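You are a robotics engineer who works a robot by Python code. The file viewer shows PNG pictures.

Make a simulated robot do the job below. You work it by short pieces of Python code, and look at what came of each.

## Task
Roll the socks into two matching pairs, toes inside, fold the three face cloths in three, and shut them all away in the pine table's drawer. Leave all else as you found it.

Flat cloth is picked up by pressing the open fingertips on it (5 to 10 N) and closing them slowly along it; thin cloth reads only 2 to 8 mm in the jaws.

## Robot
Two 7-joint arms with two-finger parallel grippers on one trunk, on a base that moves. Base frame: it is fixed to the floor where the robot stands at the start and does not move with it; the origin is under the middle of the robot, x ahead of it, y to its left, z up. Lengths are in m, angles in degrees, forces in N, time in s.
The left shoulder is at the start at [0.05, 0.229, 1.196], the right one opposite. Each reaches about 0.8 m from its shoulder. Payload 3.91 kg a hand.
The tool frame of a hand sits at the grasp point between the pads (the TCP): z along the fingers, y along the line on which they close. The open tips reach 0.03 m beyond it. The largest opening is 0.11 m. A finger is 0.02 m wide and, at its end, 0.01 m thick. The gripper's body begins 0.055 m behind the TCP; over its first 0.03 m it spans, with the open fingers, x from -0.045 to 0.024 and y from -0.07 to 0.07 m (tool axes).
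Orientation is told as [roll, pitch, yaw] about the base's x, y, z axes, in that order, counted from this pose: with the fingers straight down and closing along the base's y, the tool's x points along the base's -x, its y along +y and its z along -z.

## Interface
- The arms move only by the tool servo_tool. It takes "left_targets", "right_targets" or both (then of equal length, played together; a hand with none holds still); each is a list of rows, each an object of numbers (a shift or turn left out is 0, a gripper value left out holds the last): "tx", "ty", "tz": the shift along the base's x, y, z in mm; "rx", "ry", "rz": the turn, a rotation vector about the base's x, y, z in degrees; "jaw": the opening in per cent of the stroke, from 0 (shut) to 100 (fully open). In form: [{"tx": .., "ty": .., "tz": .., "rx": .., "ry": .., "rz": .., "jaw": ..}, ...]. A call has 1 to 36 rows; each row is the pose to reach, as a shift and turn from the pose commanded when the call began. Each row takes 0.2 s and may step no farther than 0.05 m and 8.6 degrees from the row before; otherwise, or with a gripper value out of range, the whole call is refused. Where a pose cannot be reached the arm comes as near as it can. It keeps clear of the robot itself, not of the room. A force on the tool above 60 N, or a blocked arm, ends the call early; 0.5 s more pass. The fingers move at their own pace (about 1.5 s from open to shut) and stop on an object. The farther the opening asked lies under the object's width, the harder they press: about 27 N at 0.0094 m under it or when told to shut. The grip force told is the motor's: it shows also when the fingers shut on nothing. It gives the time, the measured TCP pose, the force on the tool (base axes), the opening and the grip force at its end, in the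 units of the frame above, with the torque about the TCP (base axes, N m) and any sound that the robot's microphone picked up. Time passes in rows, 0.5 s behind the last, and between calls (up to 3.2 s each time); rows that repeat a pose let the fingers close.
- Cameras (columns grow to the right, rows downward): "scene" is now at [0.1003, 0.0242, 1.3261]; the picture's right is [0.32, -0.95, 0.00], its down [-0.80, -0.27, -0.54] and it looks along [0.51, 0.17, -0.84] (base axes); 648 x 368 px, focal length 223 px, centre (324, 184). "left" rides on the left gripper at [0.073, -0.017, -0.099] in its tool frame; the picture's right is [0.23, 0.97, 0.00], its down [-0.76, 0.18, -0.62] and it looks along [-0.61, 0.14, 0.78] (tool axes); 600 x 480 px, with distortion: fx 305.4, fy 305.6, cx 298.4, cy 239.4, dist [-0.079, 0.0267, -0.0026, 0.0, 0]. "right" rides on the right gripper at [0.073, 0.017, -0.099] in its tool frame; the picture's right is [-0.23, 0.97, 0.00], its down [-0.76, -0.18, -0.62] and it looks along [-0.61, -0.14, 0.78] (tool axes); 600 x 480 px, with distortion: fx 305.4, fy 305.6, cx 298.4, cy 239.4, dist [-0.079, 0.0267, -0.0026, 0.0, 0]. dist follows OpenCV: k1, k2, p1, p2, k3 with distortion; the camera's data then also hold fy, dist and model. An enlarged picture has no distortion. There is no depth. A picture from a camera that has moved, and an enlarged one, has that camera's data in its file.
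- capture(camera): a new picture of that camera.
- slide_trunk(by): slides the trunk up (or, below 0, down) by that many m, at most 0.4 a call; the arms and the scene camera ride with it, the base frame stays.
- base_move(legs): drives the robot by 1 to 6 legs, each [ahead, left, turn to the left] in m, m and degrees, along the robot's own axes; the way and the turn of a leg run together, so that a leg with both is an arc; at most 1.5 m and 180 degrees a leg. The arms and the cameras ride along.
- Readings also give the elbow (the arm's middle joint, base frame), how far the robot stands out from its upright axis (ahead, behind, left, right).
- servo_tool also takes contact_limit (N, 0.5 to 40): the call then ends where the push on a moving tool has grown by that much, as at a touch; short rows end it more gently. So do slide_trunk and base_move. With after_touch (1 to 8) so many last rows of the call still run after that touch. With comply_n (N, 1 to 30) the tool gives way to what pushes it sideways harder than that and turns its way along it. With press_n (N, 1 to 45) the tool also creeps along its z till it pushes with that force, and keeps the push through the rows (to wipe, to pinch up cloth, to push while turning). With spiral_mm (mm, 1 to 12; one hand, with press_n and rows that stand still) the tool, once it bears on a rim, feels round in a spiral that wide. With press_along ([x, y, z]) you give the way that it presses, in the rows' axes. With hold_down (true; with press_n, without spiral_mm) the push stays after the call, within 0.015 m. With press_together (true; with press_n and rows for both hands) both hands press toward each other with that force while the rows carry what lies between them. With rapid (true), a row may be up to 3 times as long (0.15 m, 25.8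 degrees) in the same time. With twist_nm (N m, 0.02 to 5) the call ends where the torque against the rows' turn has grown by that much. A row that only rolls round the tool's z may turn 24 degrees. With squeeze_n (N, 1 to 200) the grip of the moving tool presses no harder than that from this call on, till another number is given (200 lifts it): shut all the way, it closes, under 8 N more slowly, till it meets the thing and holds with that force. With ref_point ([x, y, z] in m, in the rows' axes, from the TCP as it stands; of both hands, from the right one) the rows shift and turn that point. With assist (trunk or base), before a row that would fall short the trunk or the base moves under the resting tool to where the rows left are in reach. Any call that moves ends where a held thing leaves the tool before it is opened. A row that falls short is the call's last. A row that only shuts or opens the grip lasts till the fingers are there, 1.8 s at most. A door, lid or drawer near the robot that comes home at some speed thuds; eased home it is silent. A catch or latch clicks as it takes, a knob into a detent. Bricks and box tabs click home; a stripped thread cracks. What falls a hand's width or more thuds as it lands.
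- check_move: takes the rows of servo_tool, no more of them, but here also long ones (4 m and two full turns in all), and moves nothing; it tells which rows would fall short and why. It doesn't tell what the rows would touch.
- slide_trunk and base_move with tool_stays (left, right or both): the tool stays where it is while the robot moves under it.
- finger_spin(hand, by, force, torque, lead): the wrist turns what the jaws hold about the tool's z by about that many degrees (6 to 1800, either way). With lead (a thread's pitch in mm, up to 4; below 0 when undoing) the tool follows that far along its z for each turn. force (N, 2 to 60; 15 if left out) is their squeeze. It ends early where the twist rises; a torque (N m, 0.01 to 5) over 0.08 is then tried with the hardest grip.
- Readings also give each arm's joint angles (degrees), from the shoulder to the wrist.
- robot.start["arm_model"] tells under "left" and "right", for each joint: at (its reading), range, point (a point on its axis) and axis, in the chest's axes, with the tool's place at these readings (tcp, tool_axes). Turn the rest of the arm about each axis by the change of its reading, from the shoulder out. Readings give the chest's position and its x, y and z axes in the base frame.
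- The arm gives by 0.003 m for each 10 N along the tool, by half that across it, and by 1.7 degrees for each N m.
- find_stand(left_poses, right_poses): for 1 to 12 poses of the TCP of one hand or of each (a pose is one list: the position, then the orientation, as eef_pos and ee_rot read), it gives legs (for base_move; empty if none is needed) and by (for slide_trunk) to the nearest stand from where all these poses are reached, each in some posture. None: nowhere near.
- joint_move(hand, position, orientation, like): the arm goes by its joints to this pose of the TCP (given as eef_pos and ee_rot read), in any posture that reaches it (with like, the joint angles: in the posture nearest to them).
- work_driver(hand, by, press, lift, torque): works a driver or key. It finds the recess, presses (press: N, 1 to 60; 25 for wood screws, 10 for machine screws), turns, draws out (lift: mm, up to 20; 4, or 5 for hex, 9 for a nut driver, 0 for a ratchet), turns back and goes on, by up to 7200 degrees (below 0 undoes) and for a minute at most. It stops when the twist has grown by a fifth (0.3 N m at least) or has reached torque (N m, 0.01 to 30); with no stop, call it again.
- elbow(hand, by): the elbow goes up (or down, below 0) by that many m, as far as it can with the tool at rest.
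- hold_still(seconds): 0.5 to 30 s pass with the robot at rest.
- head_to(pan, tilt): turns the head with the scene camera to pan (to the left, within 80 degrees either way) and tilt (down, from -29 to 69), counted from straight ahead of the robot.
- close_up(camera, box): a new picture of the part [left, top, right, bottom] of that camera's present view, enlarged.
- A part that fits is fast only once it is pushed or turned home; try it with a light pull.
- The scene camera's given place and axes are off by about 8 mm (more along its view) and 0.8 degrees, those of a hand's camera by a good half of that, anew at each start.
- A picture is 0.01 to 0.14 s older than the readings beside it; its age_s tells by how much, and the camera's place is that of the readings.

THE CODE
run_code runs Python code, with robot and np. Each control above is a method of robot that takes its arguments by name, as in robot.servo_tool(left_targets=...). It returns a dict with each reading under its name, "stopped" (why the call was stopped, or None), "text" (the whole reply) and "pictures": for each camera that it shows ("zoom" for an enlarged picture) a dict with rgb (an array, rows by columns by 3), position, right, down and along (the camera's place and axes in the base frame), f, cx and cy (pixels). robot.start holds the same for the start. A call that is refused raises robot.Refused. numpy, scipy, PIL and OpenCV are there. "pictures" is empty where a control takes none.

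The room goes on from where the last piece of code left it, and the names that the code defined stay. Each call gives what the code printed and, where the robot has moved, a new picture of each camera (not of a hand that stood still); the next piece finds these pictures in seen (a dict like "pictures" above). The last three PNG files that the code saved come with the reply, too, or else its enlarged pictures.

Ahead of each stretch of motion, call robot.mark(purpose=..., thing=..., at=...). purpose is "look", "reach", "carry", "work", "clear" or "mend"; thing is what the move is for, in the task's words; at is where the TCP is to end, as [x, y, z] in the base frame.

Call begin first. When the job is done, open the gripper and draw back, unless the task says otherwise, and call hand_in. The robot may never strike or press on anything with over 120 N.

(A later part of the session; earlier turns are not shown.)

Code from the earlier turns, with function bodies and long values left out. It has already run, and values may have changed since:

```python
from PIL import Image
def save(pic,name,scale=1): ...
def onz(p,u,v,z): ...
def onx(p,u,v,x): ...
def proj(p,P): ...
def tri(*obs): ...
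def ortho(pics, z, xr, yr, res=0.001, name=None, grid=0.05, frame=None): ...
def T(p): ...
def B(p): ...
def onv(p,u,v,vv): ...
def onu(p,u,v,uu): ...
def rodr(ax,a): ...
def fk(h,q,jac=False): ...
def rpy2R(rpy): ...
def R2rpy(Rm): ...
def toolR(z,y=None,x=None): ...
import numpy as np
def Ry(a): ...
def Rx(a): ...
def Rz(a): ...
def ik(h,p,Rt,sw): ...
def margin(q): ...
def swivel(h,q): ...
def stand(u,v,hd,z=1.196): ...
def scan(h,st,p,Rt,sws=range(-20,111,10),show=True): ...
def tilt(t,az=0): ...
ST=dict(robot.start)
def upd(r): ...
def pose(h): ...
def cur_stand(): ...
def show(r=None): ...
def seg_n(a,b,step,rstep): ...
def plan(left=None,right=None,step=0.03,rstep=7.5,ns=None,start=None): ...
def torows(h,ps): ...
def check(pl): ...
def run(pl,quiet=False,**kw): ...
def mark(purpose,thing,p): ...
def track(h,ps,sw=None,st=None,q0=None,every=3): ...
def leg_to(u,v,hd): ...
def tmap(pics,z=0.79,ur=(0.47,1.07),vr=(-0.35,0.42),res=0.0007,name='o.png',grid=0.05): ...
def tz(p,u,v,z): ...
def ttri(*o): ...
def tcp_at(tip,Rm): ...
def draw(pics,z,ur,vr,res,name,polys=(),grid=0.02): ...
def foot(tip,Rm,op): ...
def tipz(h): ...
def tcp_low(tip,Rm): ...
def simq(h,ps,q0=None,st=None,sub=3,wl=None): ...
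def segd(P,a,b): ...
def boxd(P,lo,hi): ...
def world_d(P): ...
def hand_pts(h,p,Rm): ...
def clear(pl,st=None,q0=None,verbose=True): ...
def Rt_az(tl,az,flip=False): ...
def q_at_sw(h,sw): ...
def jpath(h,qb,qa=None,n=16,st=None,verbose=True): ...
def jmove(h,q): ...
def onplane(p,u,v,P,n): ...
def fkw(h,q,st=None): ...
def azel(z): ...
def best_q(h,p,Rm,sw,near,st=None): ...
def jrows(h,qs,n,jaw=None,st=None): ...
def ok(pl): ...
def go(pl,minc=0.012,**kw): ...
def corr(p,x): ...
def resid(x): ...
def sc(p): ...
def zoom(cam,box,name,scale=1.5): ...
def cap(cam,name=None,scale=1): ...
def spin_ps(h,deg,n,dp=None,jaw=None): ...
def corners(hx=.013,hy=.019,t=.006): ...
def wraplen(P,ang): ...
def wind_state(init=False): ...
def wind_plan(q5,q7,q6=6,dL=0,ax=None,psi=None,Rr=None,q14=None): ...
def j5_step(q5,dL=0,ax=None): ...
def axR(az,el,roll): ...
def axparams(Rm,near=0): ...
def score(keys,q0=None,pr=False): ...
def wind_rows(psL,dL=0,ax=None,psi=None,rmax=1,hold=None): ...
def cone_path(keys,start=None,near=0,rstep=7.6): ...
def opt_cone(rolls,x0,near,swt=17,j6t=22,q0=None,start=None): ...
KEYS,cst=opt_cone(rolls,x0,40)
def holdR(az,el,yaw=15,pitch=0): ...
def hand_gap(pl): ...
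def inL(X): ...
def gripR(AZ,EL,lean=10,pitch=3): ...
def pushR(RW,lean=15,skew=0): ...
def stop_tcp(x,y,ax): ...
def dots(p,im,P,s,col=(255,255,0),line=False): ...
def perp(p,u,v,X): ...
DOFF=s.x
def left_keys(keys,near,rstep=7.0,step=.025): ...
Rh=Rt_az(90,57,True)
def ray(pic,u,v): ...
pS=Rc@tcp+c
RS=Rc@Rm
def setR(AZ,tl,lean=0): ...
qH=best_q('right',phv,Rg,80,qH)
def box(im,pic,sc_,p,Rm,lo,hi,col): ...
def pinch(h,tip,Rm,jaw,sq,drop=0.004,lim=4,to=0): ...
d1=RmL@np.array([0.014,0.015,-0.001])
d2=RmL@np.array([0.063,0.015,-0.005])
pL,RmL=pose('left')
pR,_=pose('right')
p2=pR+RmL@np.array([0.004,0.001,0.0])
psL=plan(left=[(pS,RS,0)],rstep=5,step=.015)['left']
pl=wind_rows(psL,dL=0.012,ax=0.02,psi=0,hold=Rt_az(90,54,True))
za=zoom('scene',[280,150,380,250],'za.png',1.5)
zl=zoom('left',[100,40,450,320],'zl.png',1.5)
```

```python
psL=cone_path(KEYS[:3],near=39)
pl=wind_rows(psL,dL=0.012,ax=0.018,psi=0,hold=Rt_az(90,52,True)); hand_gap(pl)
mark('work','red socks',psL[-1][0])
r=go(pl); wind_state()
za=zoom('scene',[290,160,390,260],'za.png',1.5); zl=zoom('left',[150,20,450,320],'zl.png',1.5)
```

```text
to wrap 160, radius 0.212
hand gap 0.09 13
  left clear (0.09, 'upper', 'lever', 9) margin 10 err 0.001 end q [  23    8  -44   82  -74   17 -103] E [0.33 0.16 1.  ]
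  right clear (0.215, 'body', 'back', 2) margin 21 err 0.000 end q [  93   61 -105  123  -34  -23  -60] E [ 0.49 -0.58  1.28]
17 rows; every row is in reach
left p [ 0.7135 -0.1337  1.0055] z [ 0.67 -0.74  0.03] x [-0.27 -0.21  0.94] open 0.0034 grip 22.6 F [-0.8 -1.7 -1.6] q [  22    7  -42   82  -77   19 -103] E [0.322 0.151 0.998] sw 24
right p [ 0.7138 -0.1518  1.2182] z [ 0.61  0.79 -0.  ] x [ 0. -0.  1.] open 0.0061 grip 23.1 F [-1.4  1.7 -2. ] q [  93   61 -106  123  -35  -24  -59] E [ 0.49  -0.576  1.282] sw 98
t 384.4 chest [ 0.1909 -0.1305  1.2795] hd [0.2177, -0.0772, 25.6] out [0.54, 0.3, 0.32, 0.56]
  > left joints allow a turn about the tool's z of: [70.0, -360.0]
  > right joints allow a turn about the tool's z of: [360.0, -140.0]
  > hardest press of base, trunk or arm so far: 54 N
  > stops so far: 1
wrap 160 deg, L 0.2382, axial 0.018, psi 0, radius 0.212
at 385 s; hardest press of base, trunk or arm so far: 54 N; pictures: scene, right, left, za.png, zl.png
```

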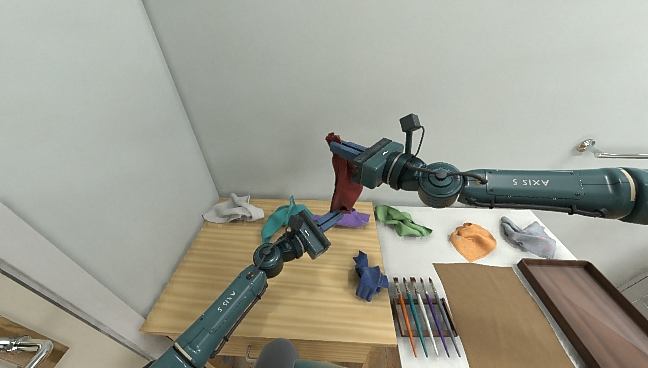

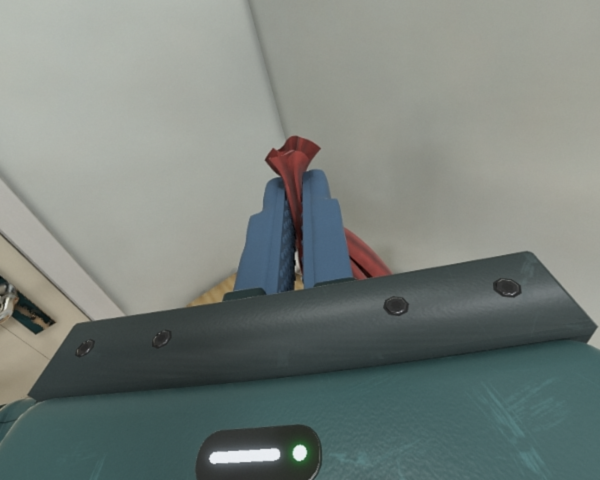

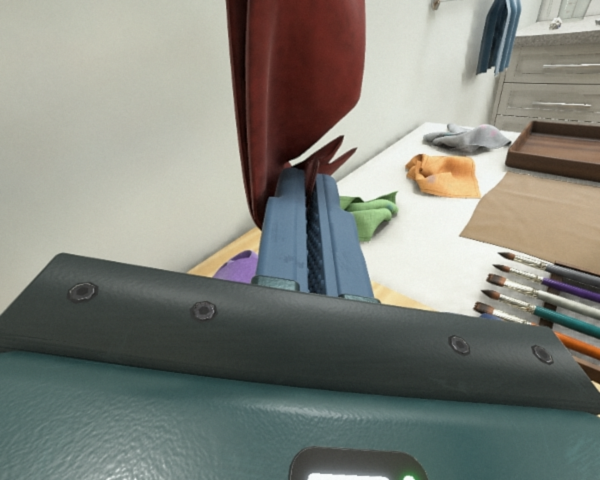

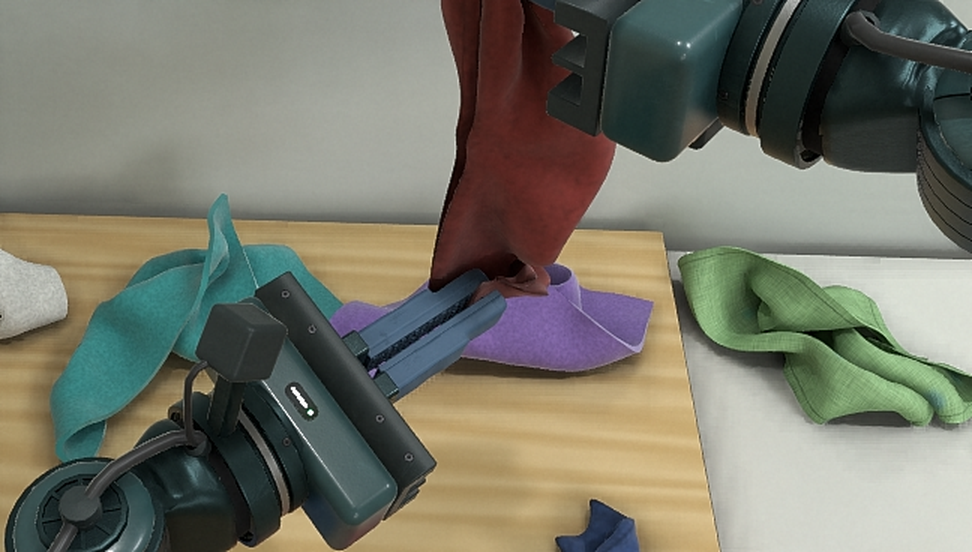

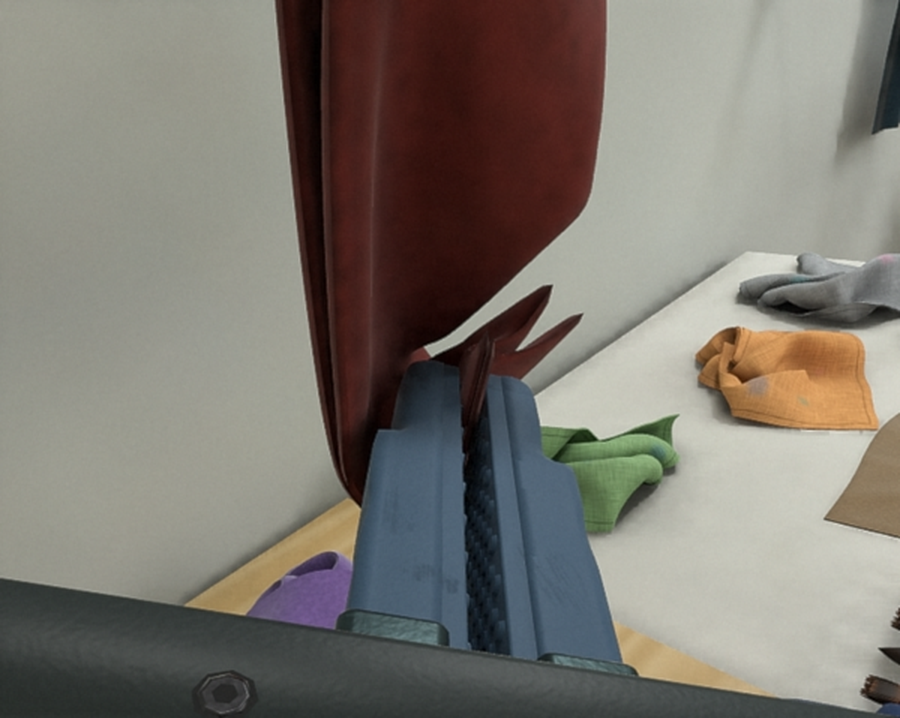

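```python
psL=cone_path(KEYS[3:5],near=160)
pl=wind_rows(psL,dL=0.002,ax=0.010,psi=0,hold=holdR(-46,8,12)); hand_gap(pl)
mark('work','red socks',psL[-1][0])
r=go(pl); wind_state()
za=zoom('scene',[290,160,390,260],'za.png',1.5); zl=zoom('left',[150,20,450,320],'zl.png',1.5)
```

```text
to wrap 280, radius 0.173
hand gap 0.067 15
  left clear (0.093, 'upper', 'lever', 7) margin 30 err 0.001 end q [ 24   9 -46  82 -33  16 -22] E [0.33 0.16 1.  ]
  right clear (0.295, 'body', 'back', 0) margin 20 err 0.000 end q [  96   56 -110  124  -34  -26  -67] E [ 0.51 -0.56  1.29]
16 rows; every row is in reach
left p [ 0.7146 -0.1274  1.0373] z [ 0.67 -0.71  0.2 ] x [ 0.74  0.65 -0.17] open 0.0034 grip 23.0 F [-1.2 -1.7 -0.9] q [ 24  10 -46  82 -33  16 -22] E [0.331 0.164 1.004] sw 29
right p [ 0.6918 -0.1204  1.2089] z [ 0.56  0.83 -0.02] x [-0.1   0.09  0.99] open 0.0061 grip 23.3 F [-0.8  1.8 -2.5] q [  94   56 -109  124  -35  -25  -67] E [ 0.508 -0.559  1.287] sw 100
t 388.4 chest [ 0.191  -0.1307  1.2795] hd [0.2177, -0.0772, 25.6] out [0.54, 0.3, 0.34, 0.54]
  > left joints allow a turn about the tool's z of: [160.0, -270.0]
  > right joints allow a turn about the tool's z of: [360.0, -140.0]
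  > hardest press of base, trunk or arm so far: 54 N
  > stops so far: 1
wrap 280 deg, L 0.2400, axial 0.011, psi 0, radius 0.173
at 389 s; hardest press of base, trunk or arm so far: 54 N; pictures: scene, right, left, za.png, zl.png
```

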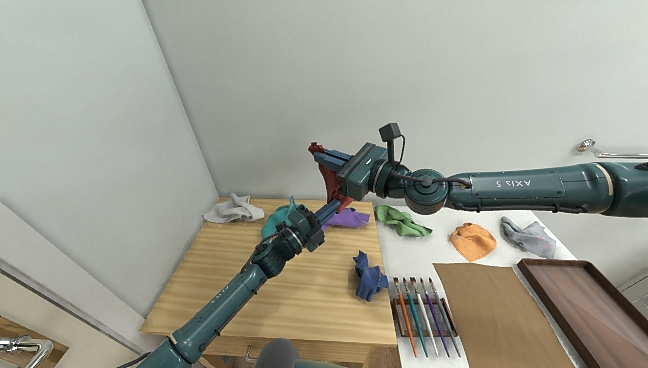

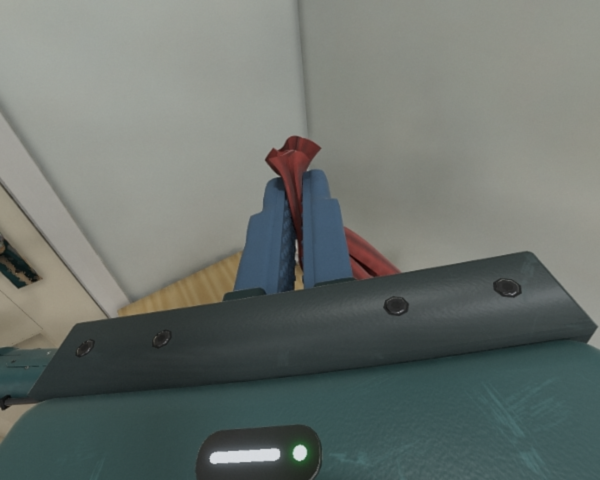

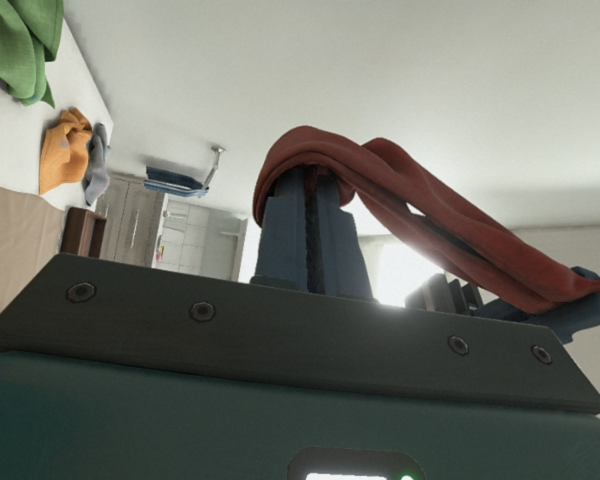

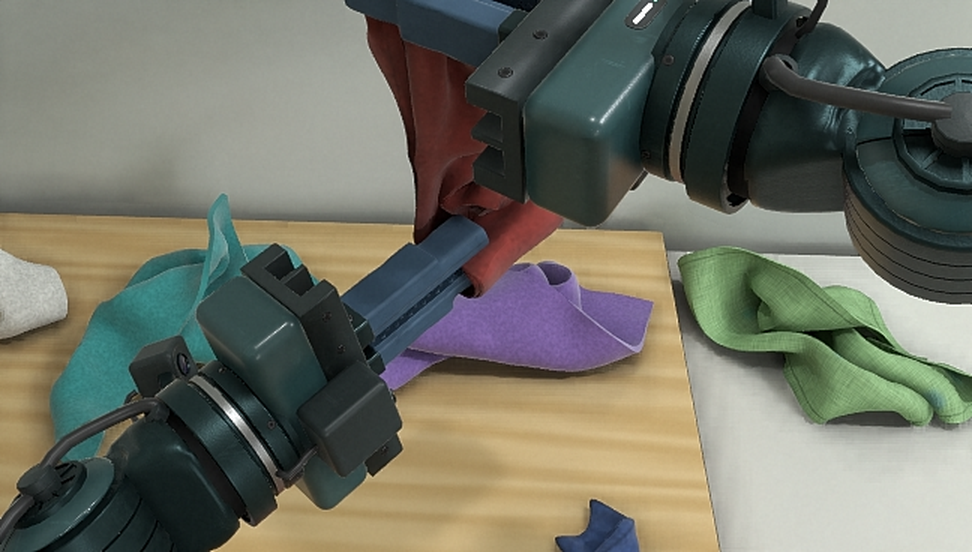

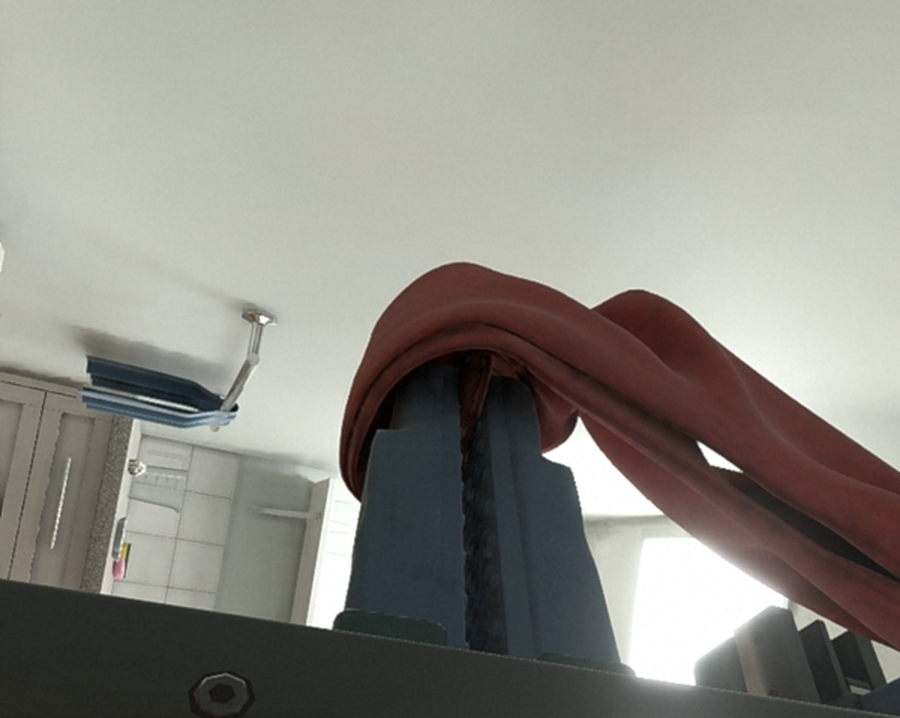

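```python
psL=cone_path(KEYS[5:6],near=280)
pl=wind_rows(psL,dL=-0.002,ax=-0.012,psi=0,hold=holdR(-42,16,20)); hand_gap(pl)
mark('work','red socks',psL[-1][0])
r=go(pl); wind_state()
za=zoom('scene',[280,150,380,250],'za.png',1.5); zl=zoom('left',[150,20,450,320],'zl.png',1.5)
```

```text
to wrap 340, radius 0.148
hand gap 0.069 0
  left clear (0.096, 'upper', 'lever', 0) margin 32 err 0.001 end q [ 24   9 -45  82  -7  19  12] E [0.33 0.16 1.  ]
  right clear (0.307, 'body', 'back', 2) margin 20 err 0.000 end q [  95   52 -108  121  -40  -15  -68] E [ 0.52 -0.54  1.29]
8 rows; every row is in reach
left p [ 0.7199 -0.1126  1.0623] z [ 0.69 -0.64  0.33] x [ 0.46  0.04 -0.89] open 0.0034 grip 22.3 F [-1.4 -1.5 -1.4] q [ 24   9 -46  82  -7  19  12] E [0.33  0.163 1.004] sw 29
right p [ 0.6703 -0.0825  1.1985] z [ 0.39  0.91 -0.1 ] x [-0.2   0.19  0.96] open 0.0061 grip 23.5 F [-0.6  1.5 -2. ] q [  96   51 -109  121  -38  -16  -70] E [ 0.525 -0.538  1.294] sw 101
t 391.2 chest [ 0.1909 -0.1306  1.2795] hd [0.2177, -0.0772, 25.6] out [0.56, 0.3, 0.34, 0.52]
  > left joints allow a turn about the tool's z of: [140.0, -210.0]
  > right joints allow a turn about the tool's z of: [360.0, -140.0]
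  > hardest press of base, trunk or arm so far: 54 N
  > stops so far: 1
wrap 340 deg, L 0.2380, axial -0.013, psi 0, radius 0.148
at 392 s; hardest press of base, trunk or arm so far: 54 N; pictures: scene, right, left, za.png, zl.png
```

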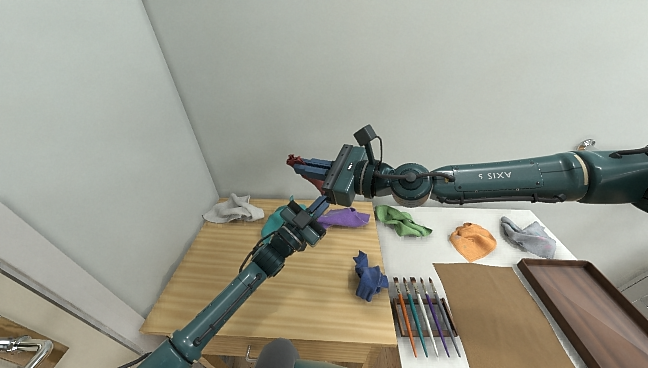

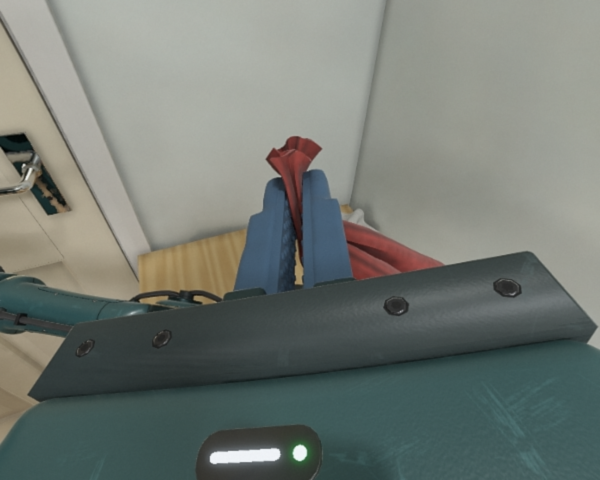

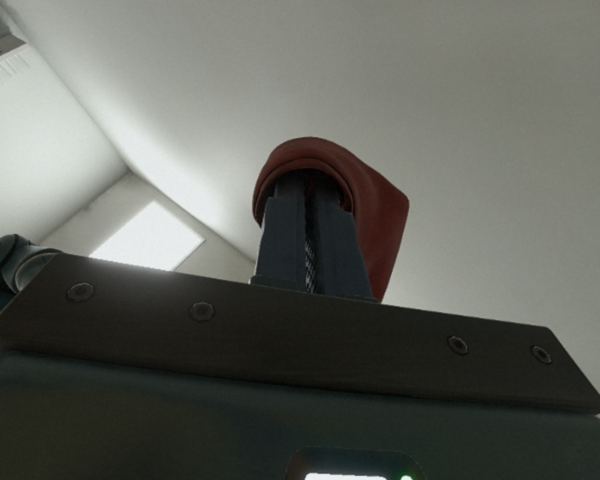

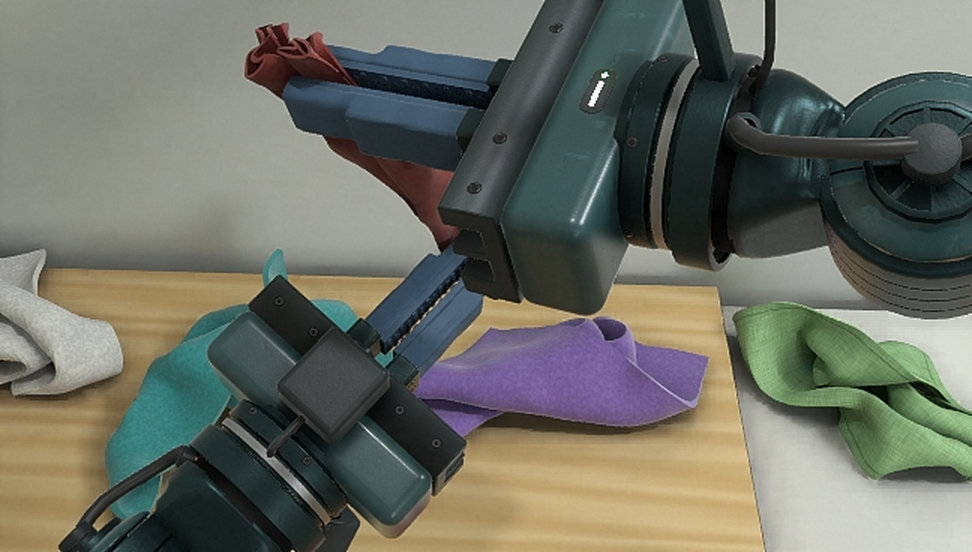

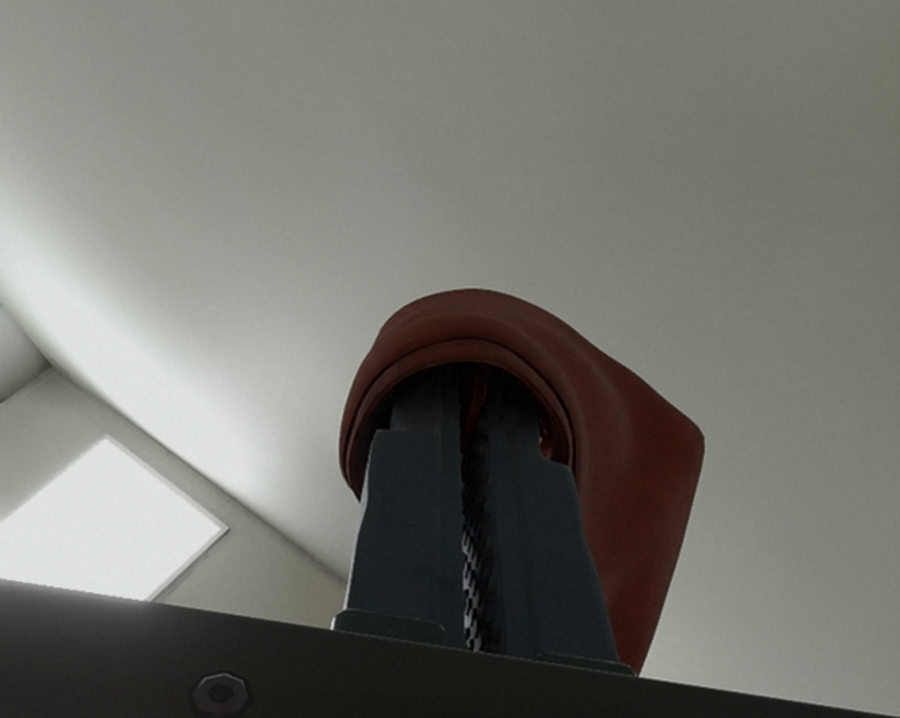

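```python
psL=cone_path(KEYS[6:8],near=340)
pl=wind_rows(psL,dL=0.003,ax=0.024,psi=0,hold=holdR(-28,24,24)); hand_gap(pl)
mark('work','red socks',psL[-1][0])
r=go(pl); wind_state()
za=zoom('scene',[270,140,370,240],'za.png',1.5); zl=zoom('left',[100,20,450,320],'zl.png',1.5)
```

```text
to wrap 460, radius 0.106
hand gap 0.039 4
  left clear (0.093, 'upper', 'lever', 15) margin 32 err 0.001 end q [ 25  10 -47  82  41  26  81] E [0.33 0.17 1.01]
  right clear (0.239, 'body', 'back', 15) margin 24 err 0.000 end q [ 72  44 -76  98 -43  25 -83] E [ 0.54 -0.51  1.21]
16 rows; every row is in reach
left p [ 0.7404 -0.0627  1.0858] z [ 0.8  -0.38  0.46] x [-0.49 -0.86  0.15] open 0.0034 grip 22.2 F [-1.1 -2.  -1.4] q [ 24  10 -46  82  40  26  82] E [0.331 0.166 1.003] sw 30
right p [ 0.7141 -0.0624  1.193 ] z [ 0.1   0.98 -0.16] x [-0.36  0.19  0.91] open 0.006 grip 22.9 F [-1.   1.7 -1.8] q [ 72  44 -75  98 -44  26 -82] E [ 0.539 -0.505  1.208] sw 79
t 395.6 chest [ 0.1911 -0.1304  1.2771] hd [0.2177, -0.0772, 25.6] out [0.58, 0.3, 0.34, 0.5]
  > left joints allow a turn about the tool's z of: [150.0, -110.0]
  > right joints allow a turn about the tool's z of: [340.0, -110.0]
  > hardest press of base, trunk or arm so far: 54 N
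  > stops so far: 1
wrap 460 deg, L 0.2413, axial 0.024, psi -0, radius 0.106
at 396 s; hardest press of base, trunk or arm so far: 54 N; pictures: scene, right, left, za.png, zl.png
```

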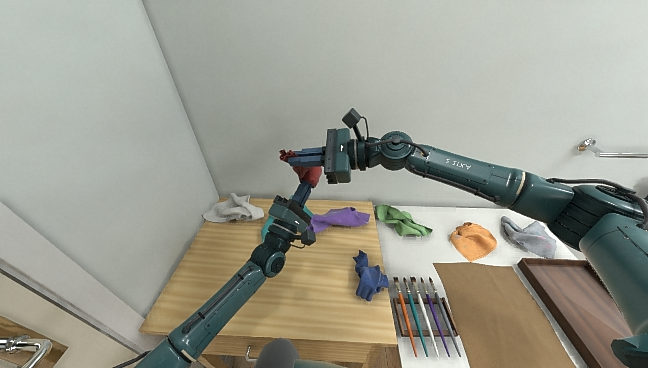

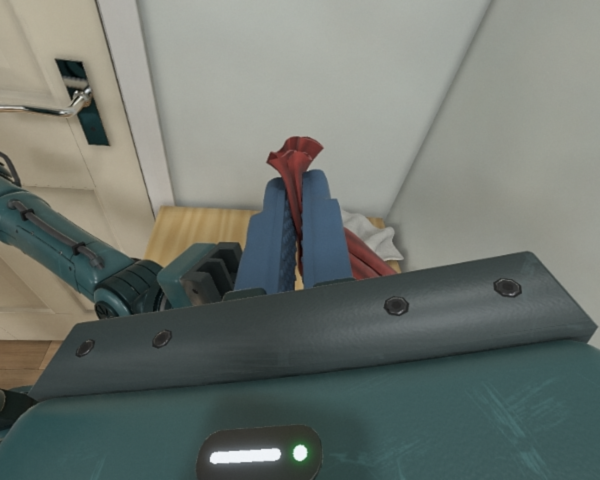

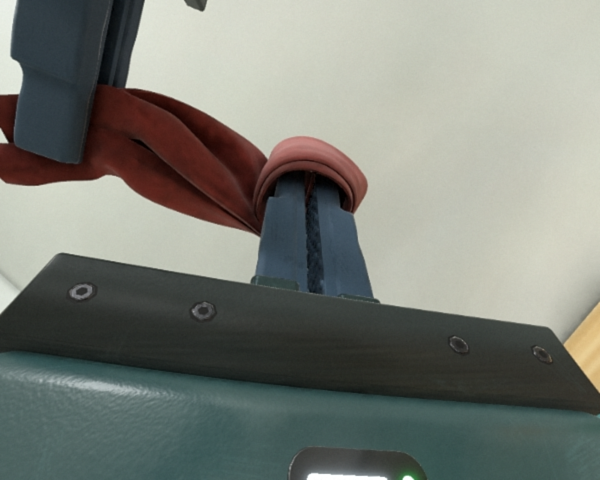

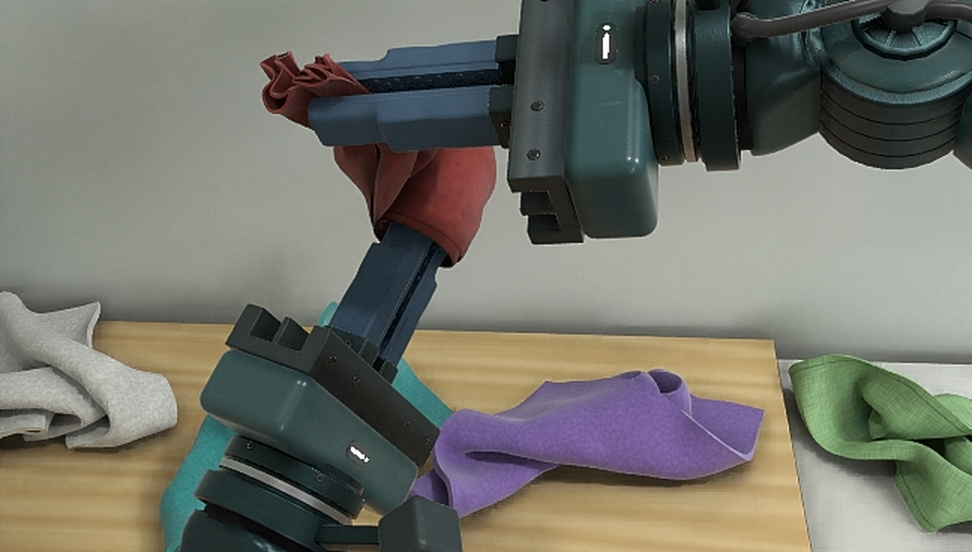

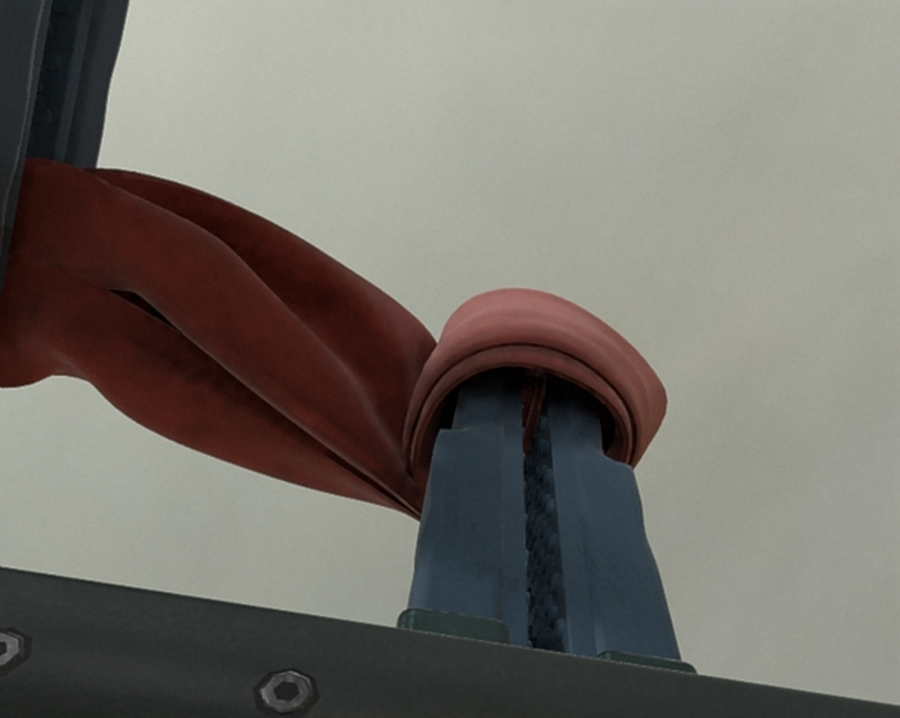

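```python
for rl,psi,dL in ((505,62,0.010),(515,60,0.012)):
    psL=cone_path([(-18,26,rl)],near=460,rstep=3.8)
    pl=wind_rows(psL,dL=dL,ax=0.042,psi=psi,hold=holdR(-22,24,22)); hand_gap(pl); clear(pl)
    pLe,RLe,_=psL[-1]; pRe,RRe,_=pl['right'][-1]; print(np.round(RLe.T@(pRe+0.03*RRe[:,2]-pLe),3), np.round(RLe.T@RRe[:,2],2))
```

```text
to wrap 567, radius 0.057
hand gap 0.065 0
  left clear (0.092, 'upper', 'lever', 11) margin 33 err 0.000 end q [ 25  10 -47  82  55  28 110] E [0.33 0.17 1.  ]
  right clear (0.19, 'body', 'back', 11) margin 46 err 0.000 end q [  60   41  -65   80  -35   44 -103] E [ 0.53 -0.5   1.16]
[0.041 0.012 0.036] [-0.56 -0.77 -0.32]
to wrap 575, radius 0.054
hand gap 0.064 0
  left clear (0.087, 'upper', 'lever', 14) margin 33 err 0.000 end q [ 26  11 -49  82  58  29 119] E [0.34 0.17 1.01]
  right clear (0.19, 'body', 'back', 14) margin 46 err 0.000 end q [  60   41  -65   80  -35   44 -103] E [ 0.53 -0.49  1.16]
[0.037 0.016 0.036] [-0.42 -0.85 -0.32]
at 396 s; hardest press of base, trunk or arm so far: 54 N; pictures: none, as the robot has not moved
```

```python
psL=cone_path([(-18,26,505)],near=460,rstep=3.8)
pl=wind_rows(psL,dL=0.007,ax=0.037,psi=58,hold=holdR(-22,24,22))
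mark('work','red socks',psL[-1][0])
r=go(pl); wind_state()
za=zoom('scene',[270,140,370,240],'za.png',1.5); zl=zoom('left',[100,20,450,320],'zl.png',1.5); zr=zoom('right',[200,60,480,300],'zr.png',1.5)
```

```text
to wrap 563, radius 0.056
  left clear (0.092, 'upper', 'lever', 11) margin 33 err 0.000 end q [ 25  10 -47  82  55  28 110] E [0.33 0.17 1.  ]
  right clear (0.195, 'body', 'back', 11) margin 46 err 0.000 end q [  60   41  -65   82  -36   43 -103] E [ 0.53 -0.5   1.16]
12 rows; every row is in reach
left p [ 0.7508 -0.0459  1.0802] z [ 0.86 -0.29  0.43] x [-0.52 -0.44  0.74] open 0.0034 grip 22.9 F [-0.3 -6.7 -4. ] q [ 25  10 -47  82  56  27 110] E [0.333 0.168 1.004] sw 31
right p [ 0.7549 -0.1048  1.128 ] z [ 0.03  0.99 -0.15] x [-0.38  0.15  0.91] open 0.006 grip 22.8 F [-1.6  6.5  1.4] q [  60   41  -65   82  -36   44 -102] E [ 0.527 -0.494  1.16 ] sw 72
t 398.6 chest [ 0.1911 -0.1304  1.2771] hd [0.2177, -0.0772, 25.6] out [0.61, 0.3, 0.34, 0.49]
  > left joints allow a turn about the tool's z of: [160.0, -70.0]
  > right joints allow a turn about the tool's z of: [330.0, -80.0]
  > hardest press of base, trunk or arm so far: 54 N
  > stops so far: 1
wrap 557 deg, L 0.2442, axial 0.037, psi 52, radius 0.055
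at 399 s; hardest press of base, trunk or arm so far: 54 N; pictures: scene, right, left, za.png, zl.png, zr.png
```

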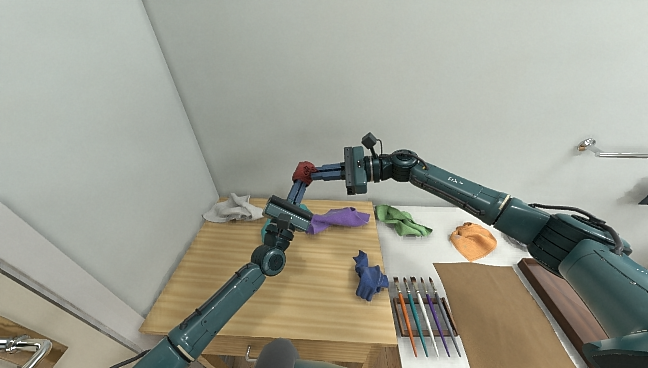

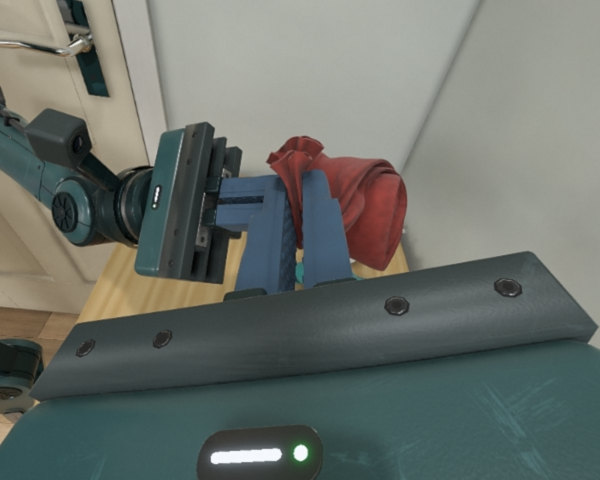

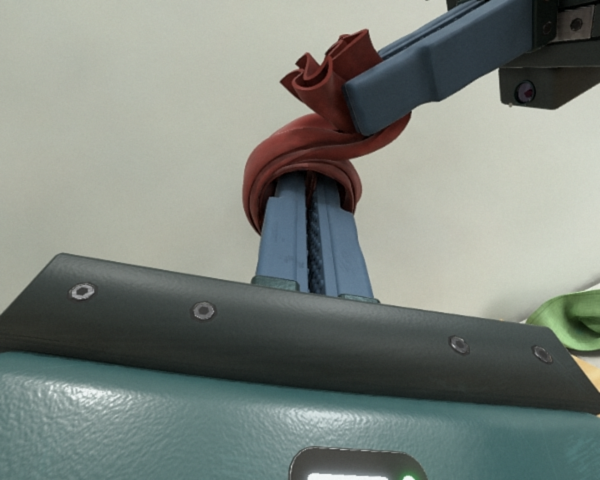

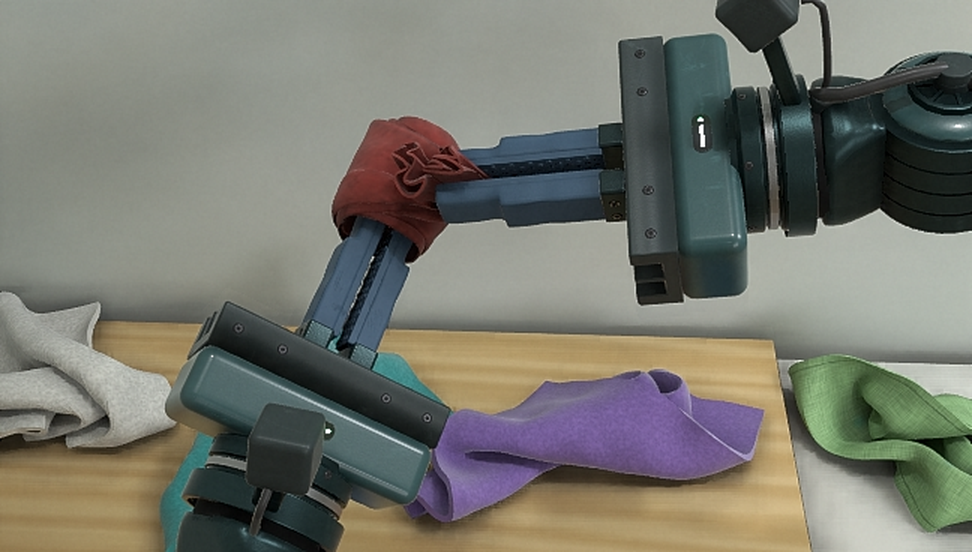

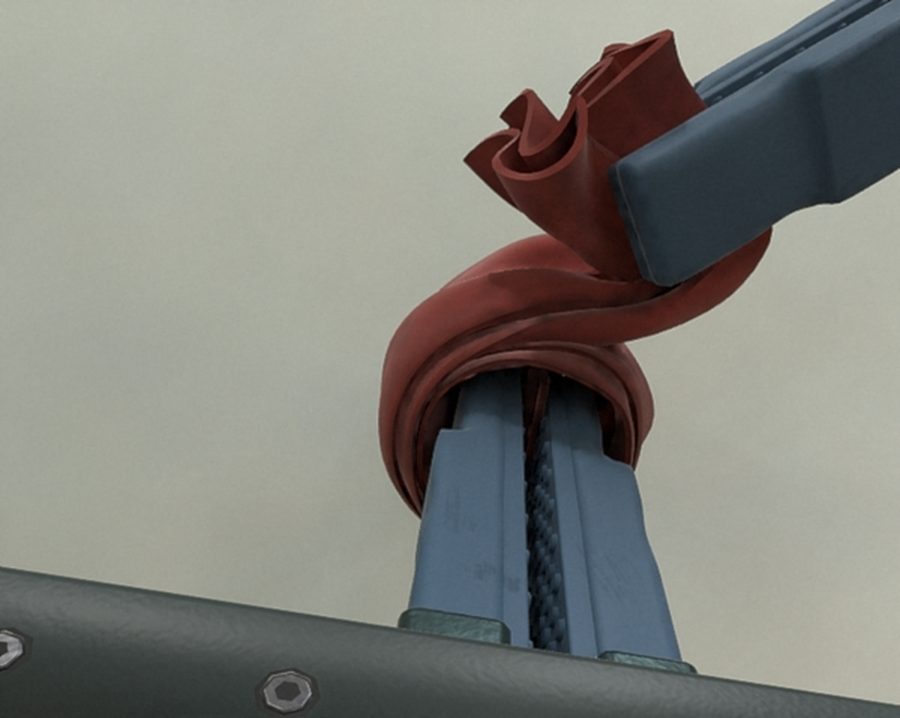

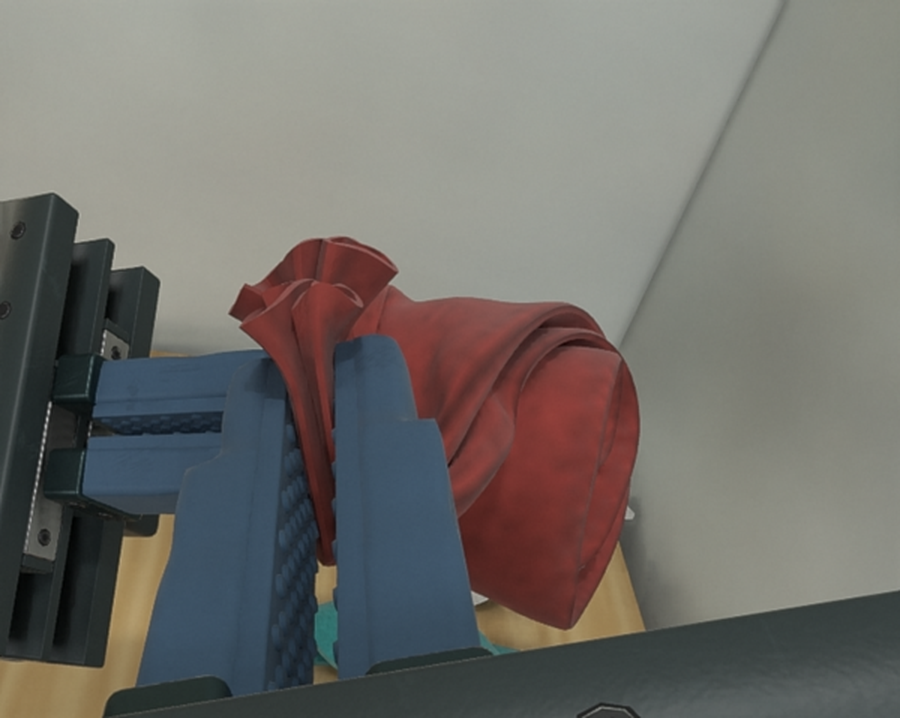

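```python
pR,RmR=pose('right'); pL,RmL=pose('left'); a=RmL[:,2]
b=np.cross([0,0,1.],a); b/=np.linalg.norm(b)
p1=pR-0.003*b+[0,0,-0.003]; p2=pR-0.028*b+[0,0,-0.014]+0.004*a; p3=pR-0.062*b+[0,0,-0.016]+0.012*a
az_,el_,_=axparams(RmL,505)
pl=plan(left=[(pL,axR(az_,el_,497),0),(pL,axR(az_,el_,478),0),(pL,axR(az_,el_,470),0)],right=[(p1,RmR,10),(p2,RmR,13),(p3,RmR,50)],ns=[3,5,4]); hand_gap(pl)
mark('clear','red socks',p3)
r=go(pl)
za=zoom('scene',[270,140,370,240],'za.png',1.5); zr=zoom('right',[200,40,480,280],'zr.png',1.5)
```

```text
hand gap 0.067 0
  left clear (0.093, 'upper', 'lever', 0) margin 30 err 0.000 end q [ 22   7 -41  82  44  24  82] E [0.32 0.15 1.  ]
  right clear (0.195, 'body', 'back', 0) margin 60 err 0.000 end q [  55   49  -61   84  -33   49 -107] E [ 0.5  -0.53  1.16]
12 rows; every row is in reach
left p [ 0.7507 -0.0439  1.0817] z [ 0.85 -0.29  0.44] x [-0.44 -0.84  0.31] open 0.0034 grip 22.1 F [-0.9 -1.9 -1.5] q [ 22   8 -42  82  44  24  83] E [0.325 0.154 0.997] sw 25
right p [ 0.7451 -0.1697  1.115 ] z [ 0.03  0.99 -0.15] x [-0.38  0.15  0.91] open 0.0554 grip 0.0 F [-1.2  1.5 -1.2] q [  54   49  -60   85  -33   49 -106] E [ 0.497 -0.534  1.158] sw 74
t 402.2 chest [ 0.191  -0.1305  1.2771] hd [0.2177, -0.0772, 25.6] out [0.6, 0.3, 0.33, 0.52]
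  > left joints allow a turn about the tool's z of: [130.0, -100.0]
  > right joints allow a turn about the tool's z of: [330.0, -80.0]
  > hardest press of base, trunk or arm so far: 54 N
  > stops so far: 1
at 403 s; hardest press of base, trunk or arm so far: 54 N; pictures: scene, right, left, za.png, zr.png
```

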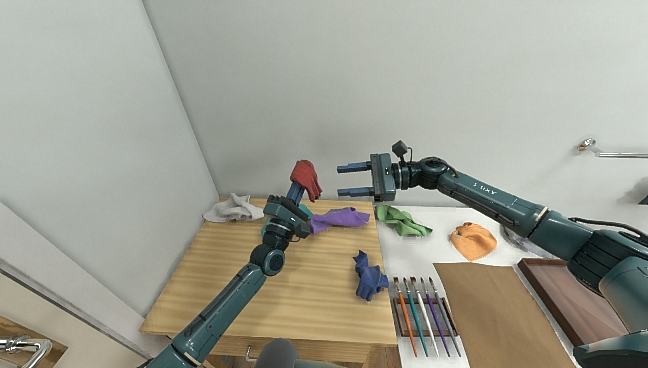

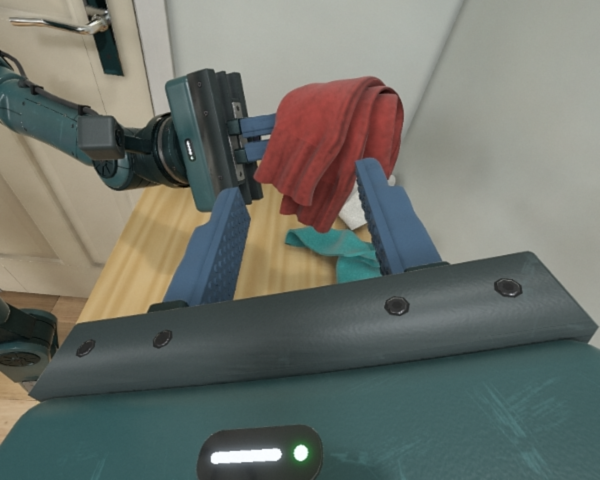

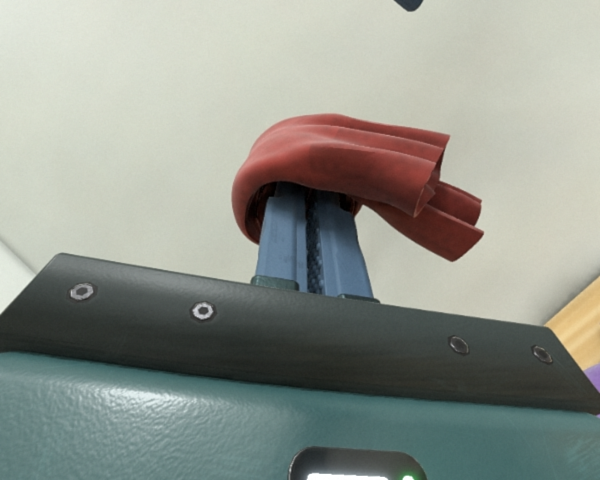

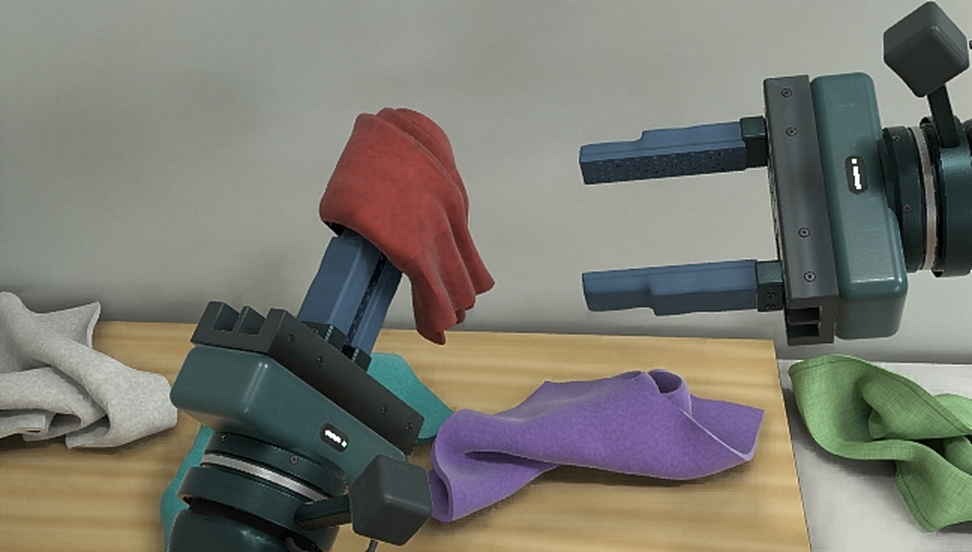

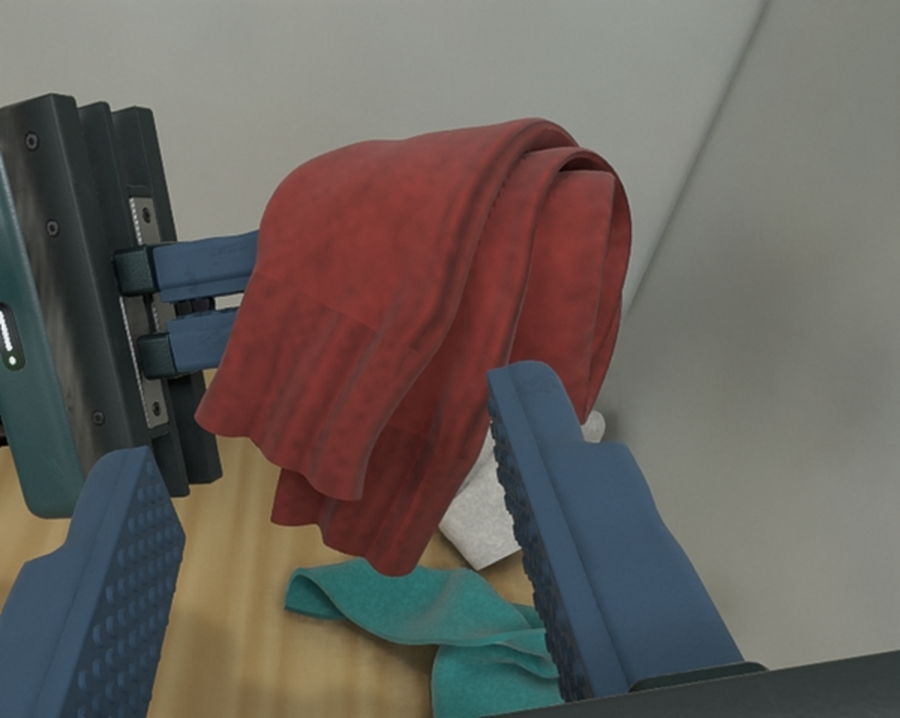

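```python
pW=np.array((0.70,-0.075,0.958)); AZ,EL=-27,4
psL=left_keys([(pW,AZ,EL,466)],470,rstep=3,step=.012)
Rg,a,up,b=gripR(AZ,EL); DOFF2=DOFF+0.0065*b
pg=pW+0.046*a+0.007*up-DOFF2; phv=pg-0.08*Rg[:,2]
pR,RmR=pose('right')
pl={'left':psL,'right':plan(right=[(pR,RmR,80)],ns=[len(psL)])['right']}
mark('carry','red socks',pW)
r=go(pl,quiet=True)
qH=best_q('right',phv,Rg,80,qH); print(np.round(qH)); jpath('right',qH)
```

```text
left clear (0.072, 'body', 'table', 11) margin 31 err 0.000 end q [ 12  10 -43  85  45   8  77] E [0.27 0.16 0.98]
  right clear (0.205, 'body', 'back', 11) margin 59 err 0.000 end q [  54   49  -60   85  -33   49 -106] E [ 0.5  -0.54  1.16]
12 rows; every row is in reach
[ 81.  16. -81.  66.  86. -90. -95.]
   [ 0.75 -0.17  1.12] z [ 0.03  0.99 -0.15] x [-0.38  0.16  0.91]
   [ 0.84 -0.14  1.17] z [0.44 0.89 0.08] x [-0.07 -0.06  1.  ]
   [ 0.91 -0.14  1.16] z [ 0.75  0.66 -0.05] x [ 0.3  -0.27  0.92]
   [ 0.91 -0.13  1.11] z [ 0.77  0.46 -0.45] x [ 0.63 -0.42  0.66]
   [ 0.85 -0.11  1.06] z [ 0.45  0.29 -0.84] x [ 0.84 -0.47  0.29]
   [ 0.75 -0.1   1.05] z [-0.07  0.09 -0.99] x [ 0.89 -0.44 -0.1 ]
right clear (0.053, 'tips', 'back', 7)
at 406 s; hardest press of base, trunk or arm so far: 54 N; pictures: scene, right, left
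```

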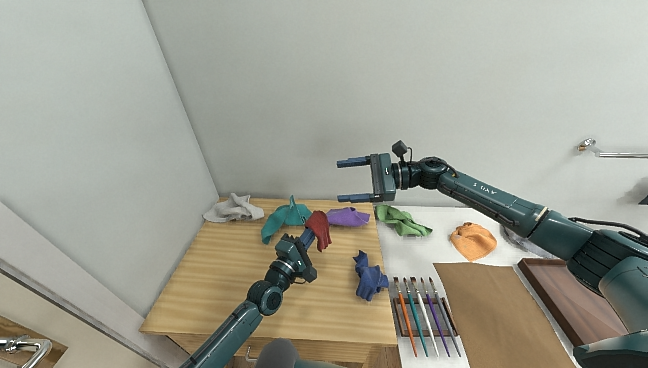

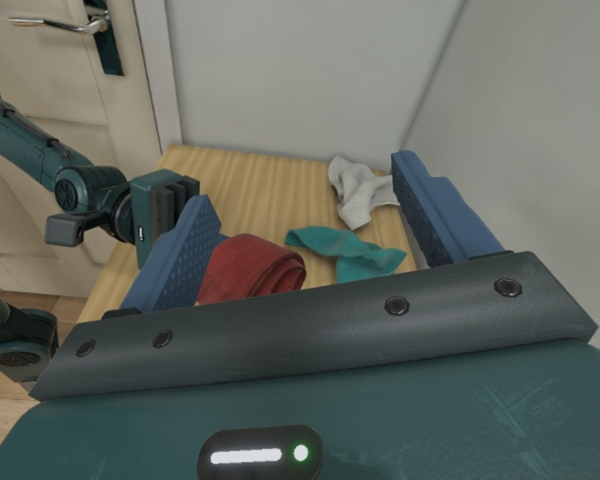

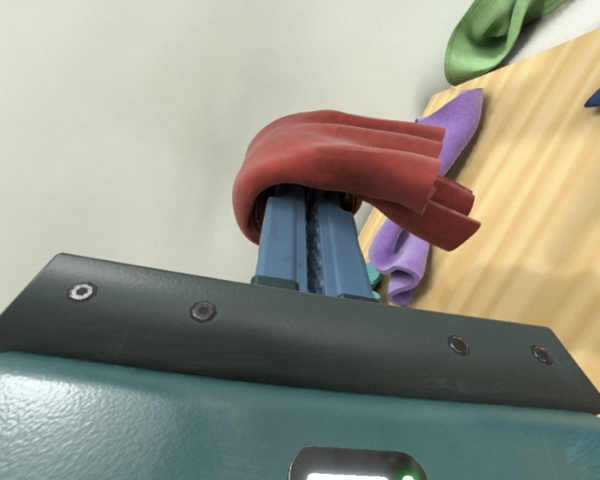

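```python
mark('reach','red socks',pg)
r=jmove('right',qH)
zr=zoom('right',[150,40,450,330],'zr.png',1.5)
pL,RmL=pose('left'); im=np.array(Image.open('zr.png')); o=pL-DOFF2
box(im,zr,1.5,o,RmL,(-.01,-.012,.01),(.01,.012,.03),(255,255,0)); box(im,zr,1.5,o,RmL,(-.01,-.02,-.039),(.01,.02,.01),(255,255,0))
box(im,zr,1.5,pg,Rg,(-.01,-.054,0),(.01,-.044,.03),(255,0,255)); box(im,zr,1.5,pg,Rg,(-.01,.044,0),(.01,.054,.03),(255,0,255))
box(im,zr,1.5,pg,Rg,(-.01,-.0,-.01),(.01,.0,.03),(0,255,255))
Image.fromarray(im).save('zr2.png')
```

```text
left p [ 0.7002 -0.0754  0.9582] z [ 0.89 -0.45  0.07] x [-0.45 -0.85  0.28] open 0.0034 grip 22.0 F [-0.6 -2.  -1.8] q [ 12  10 -43  84  45   8  77] E [0.273 0.159 0.981] sw 22
right p [ 0.7469 -0.0996  1.0534] z [-0.07  0.09 -0.99] x [ 0.89 -0.45 -0.1 ] open 0.0883 grip 0.1 F [-0.3  0.9 -0.9] q [ 82  17 -83  66  87 -89 -94] E [ 0.588 -0.363  1.239] sw 82
t 409.6 chest [ 0.191  -0.1305  1.2781] hd [0.2177, -0.0772, 25.6] out [0.63, 0.3, 0.34, 0.37]
  > hardest press of base, trunk or arm so far: 54 N
  > stops so far: 1
at 410 s; hardest press of base, trunk or arm so far: 54 N; pictures: scene, right, zr.png, zr2.png
```

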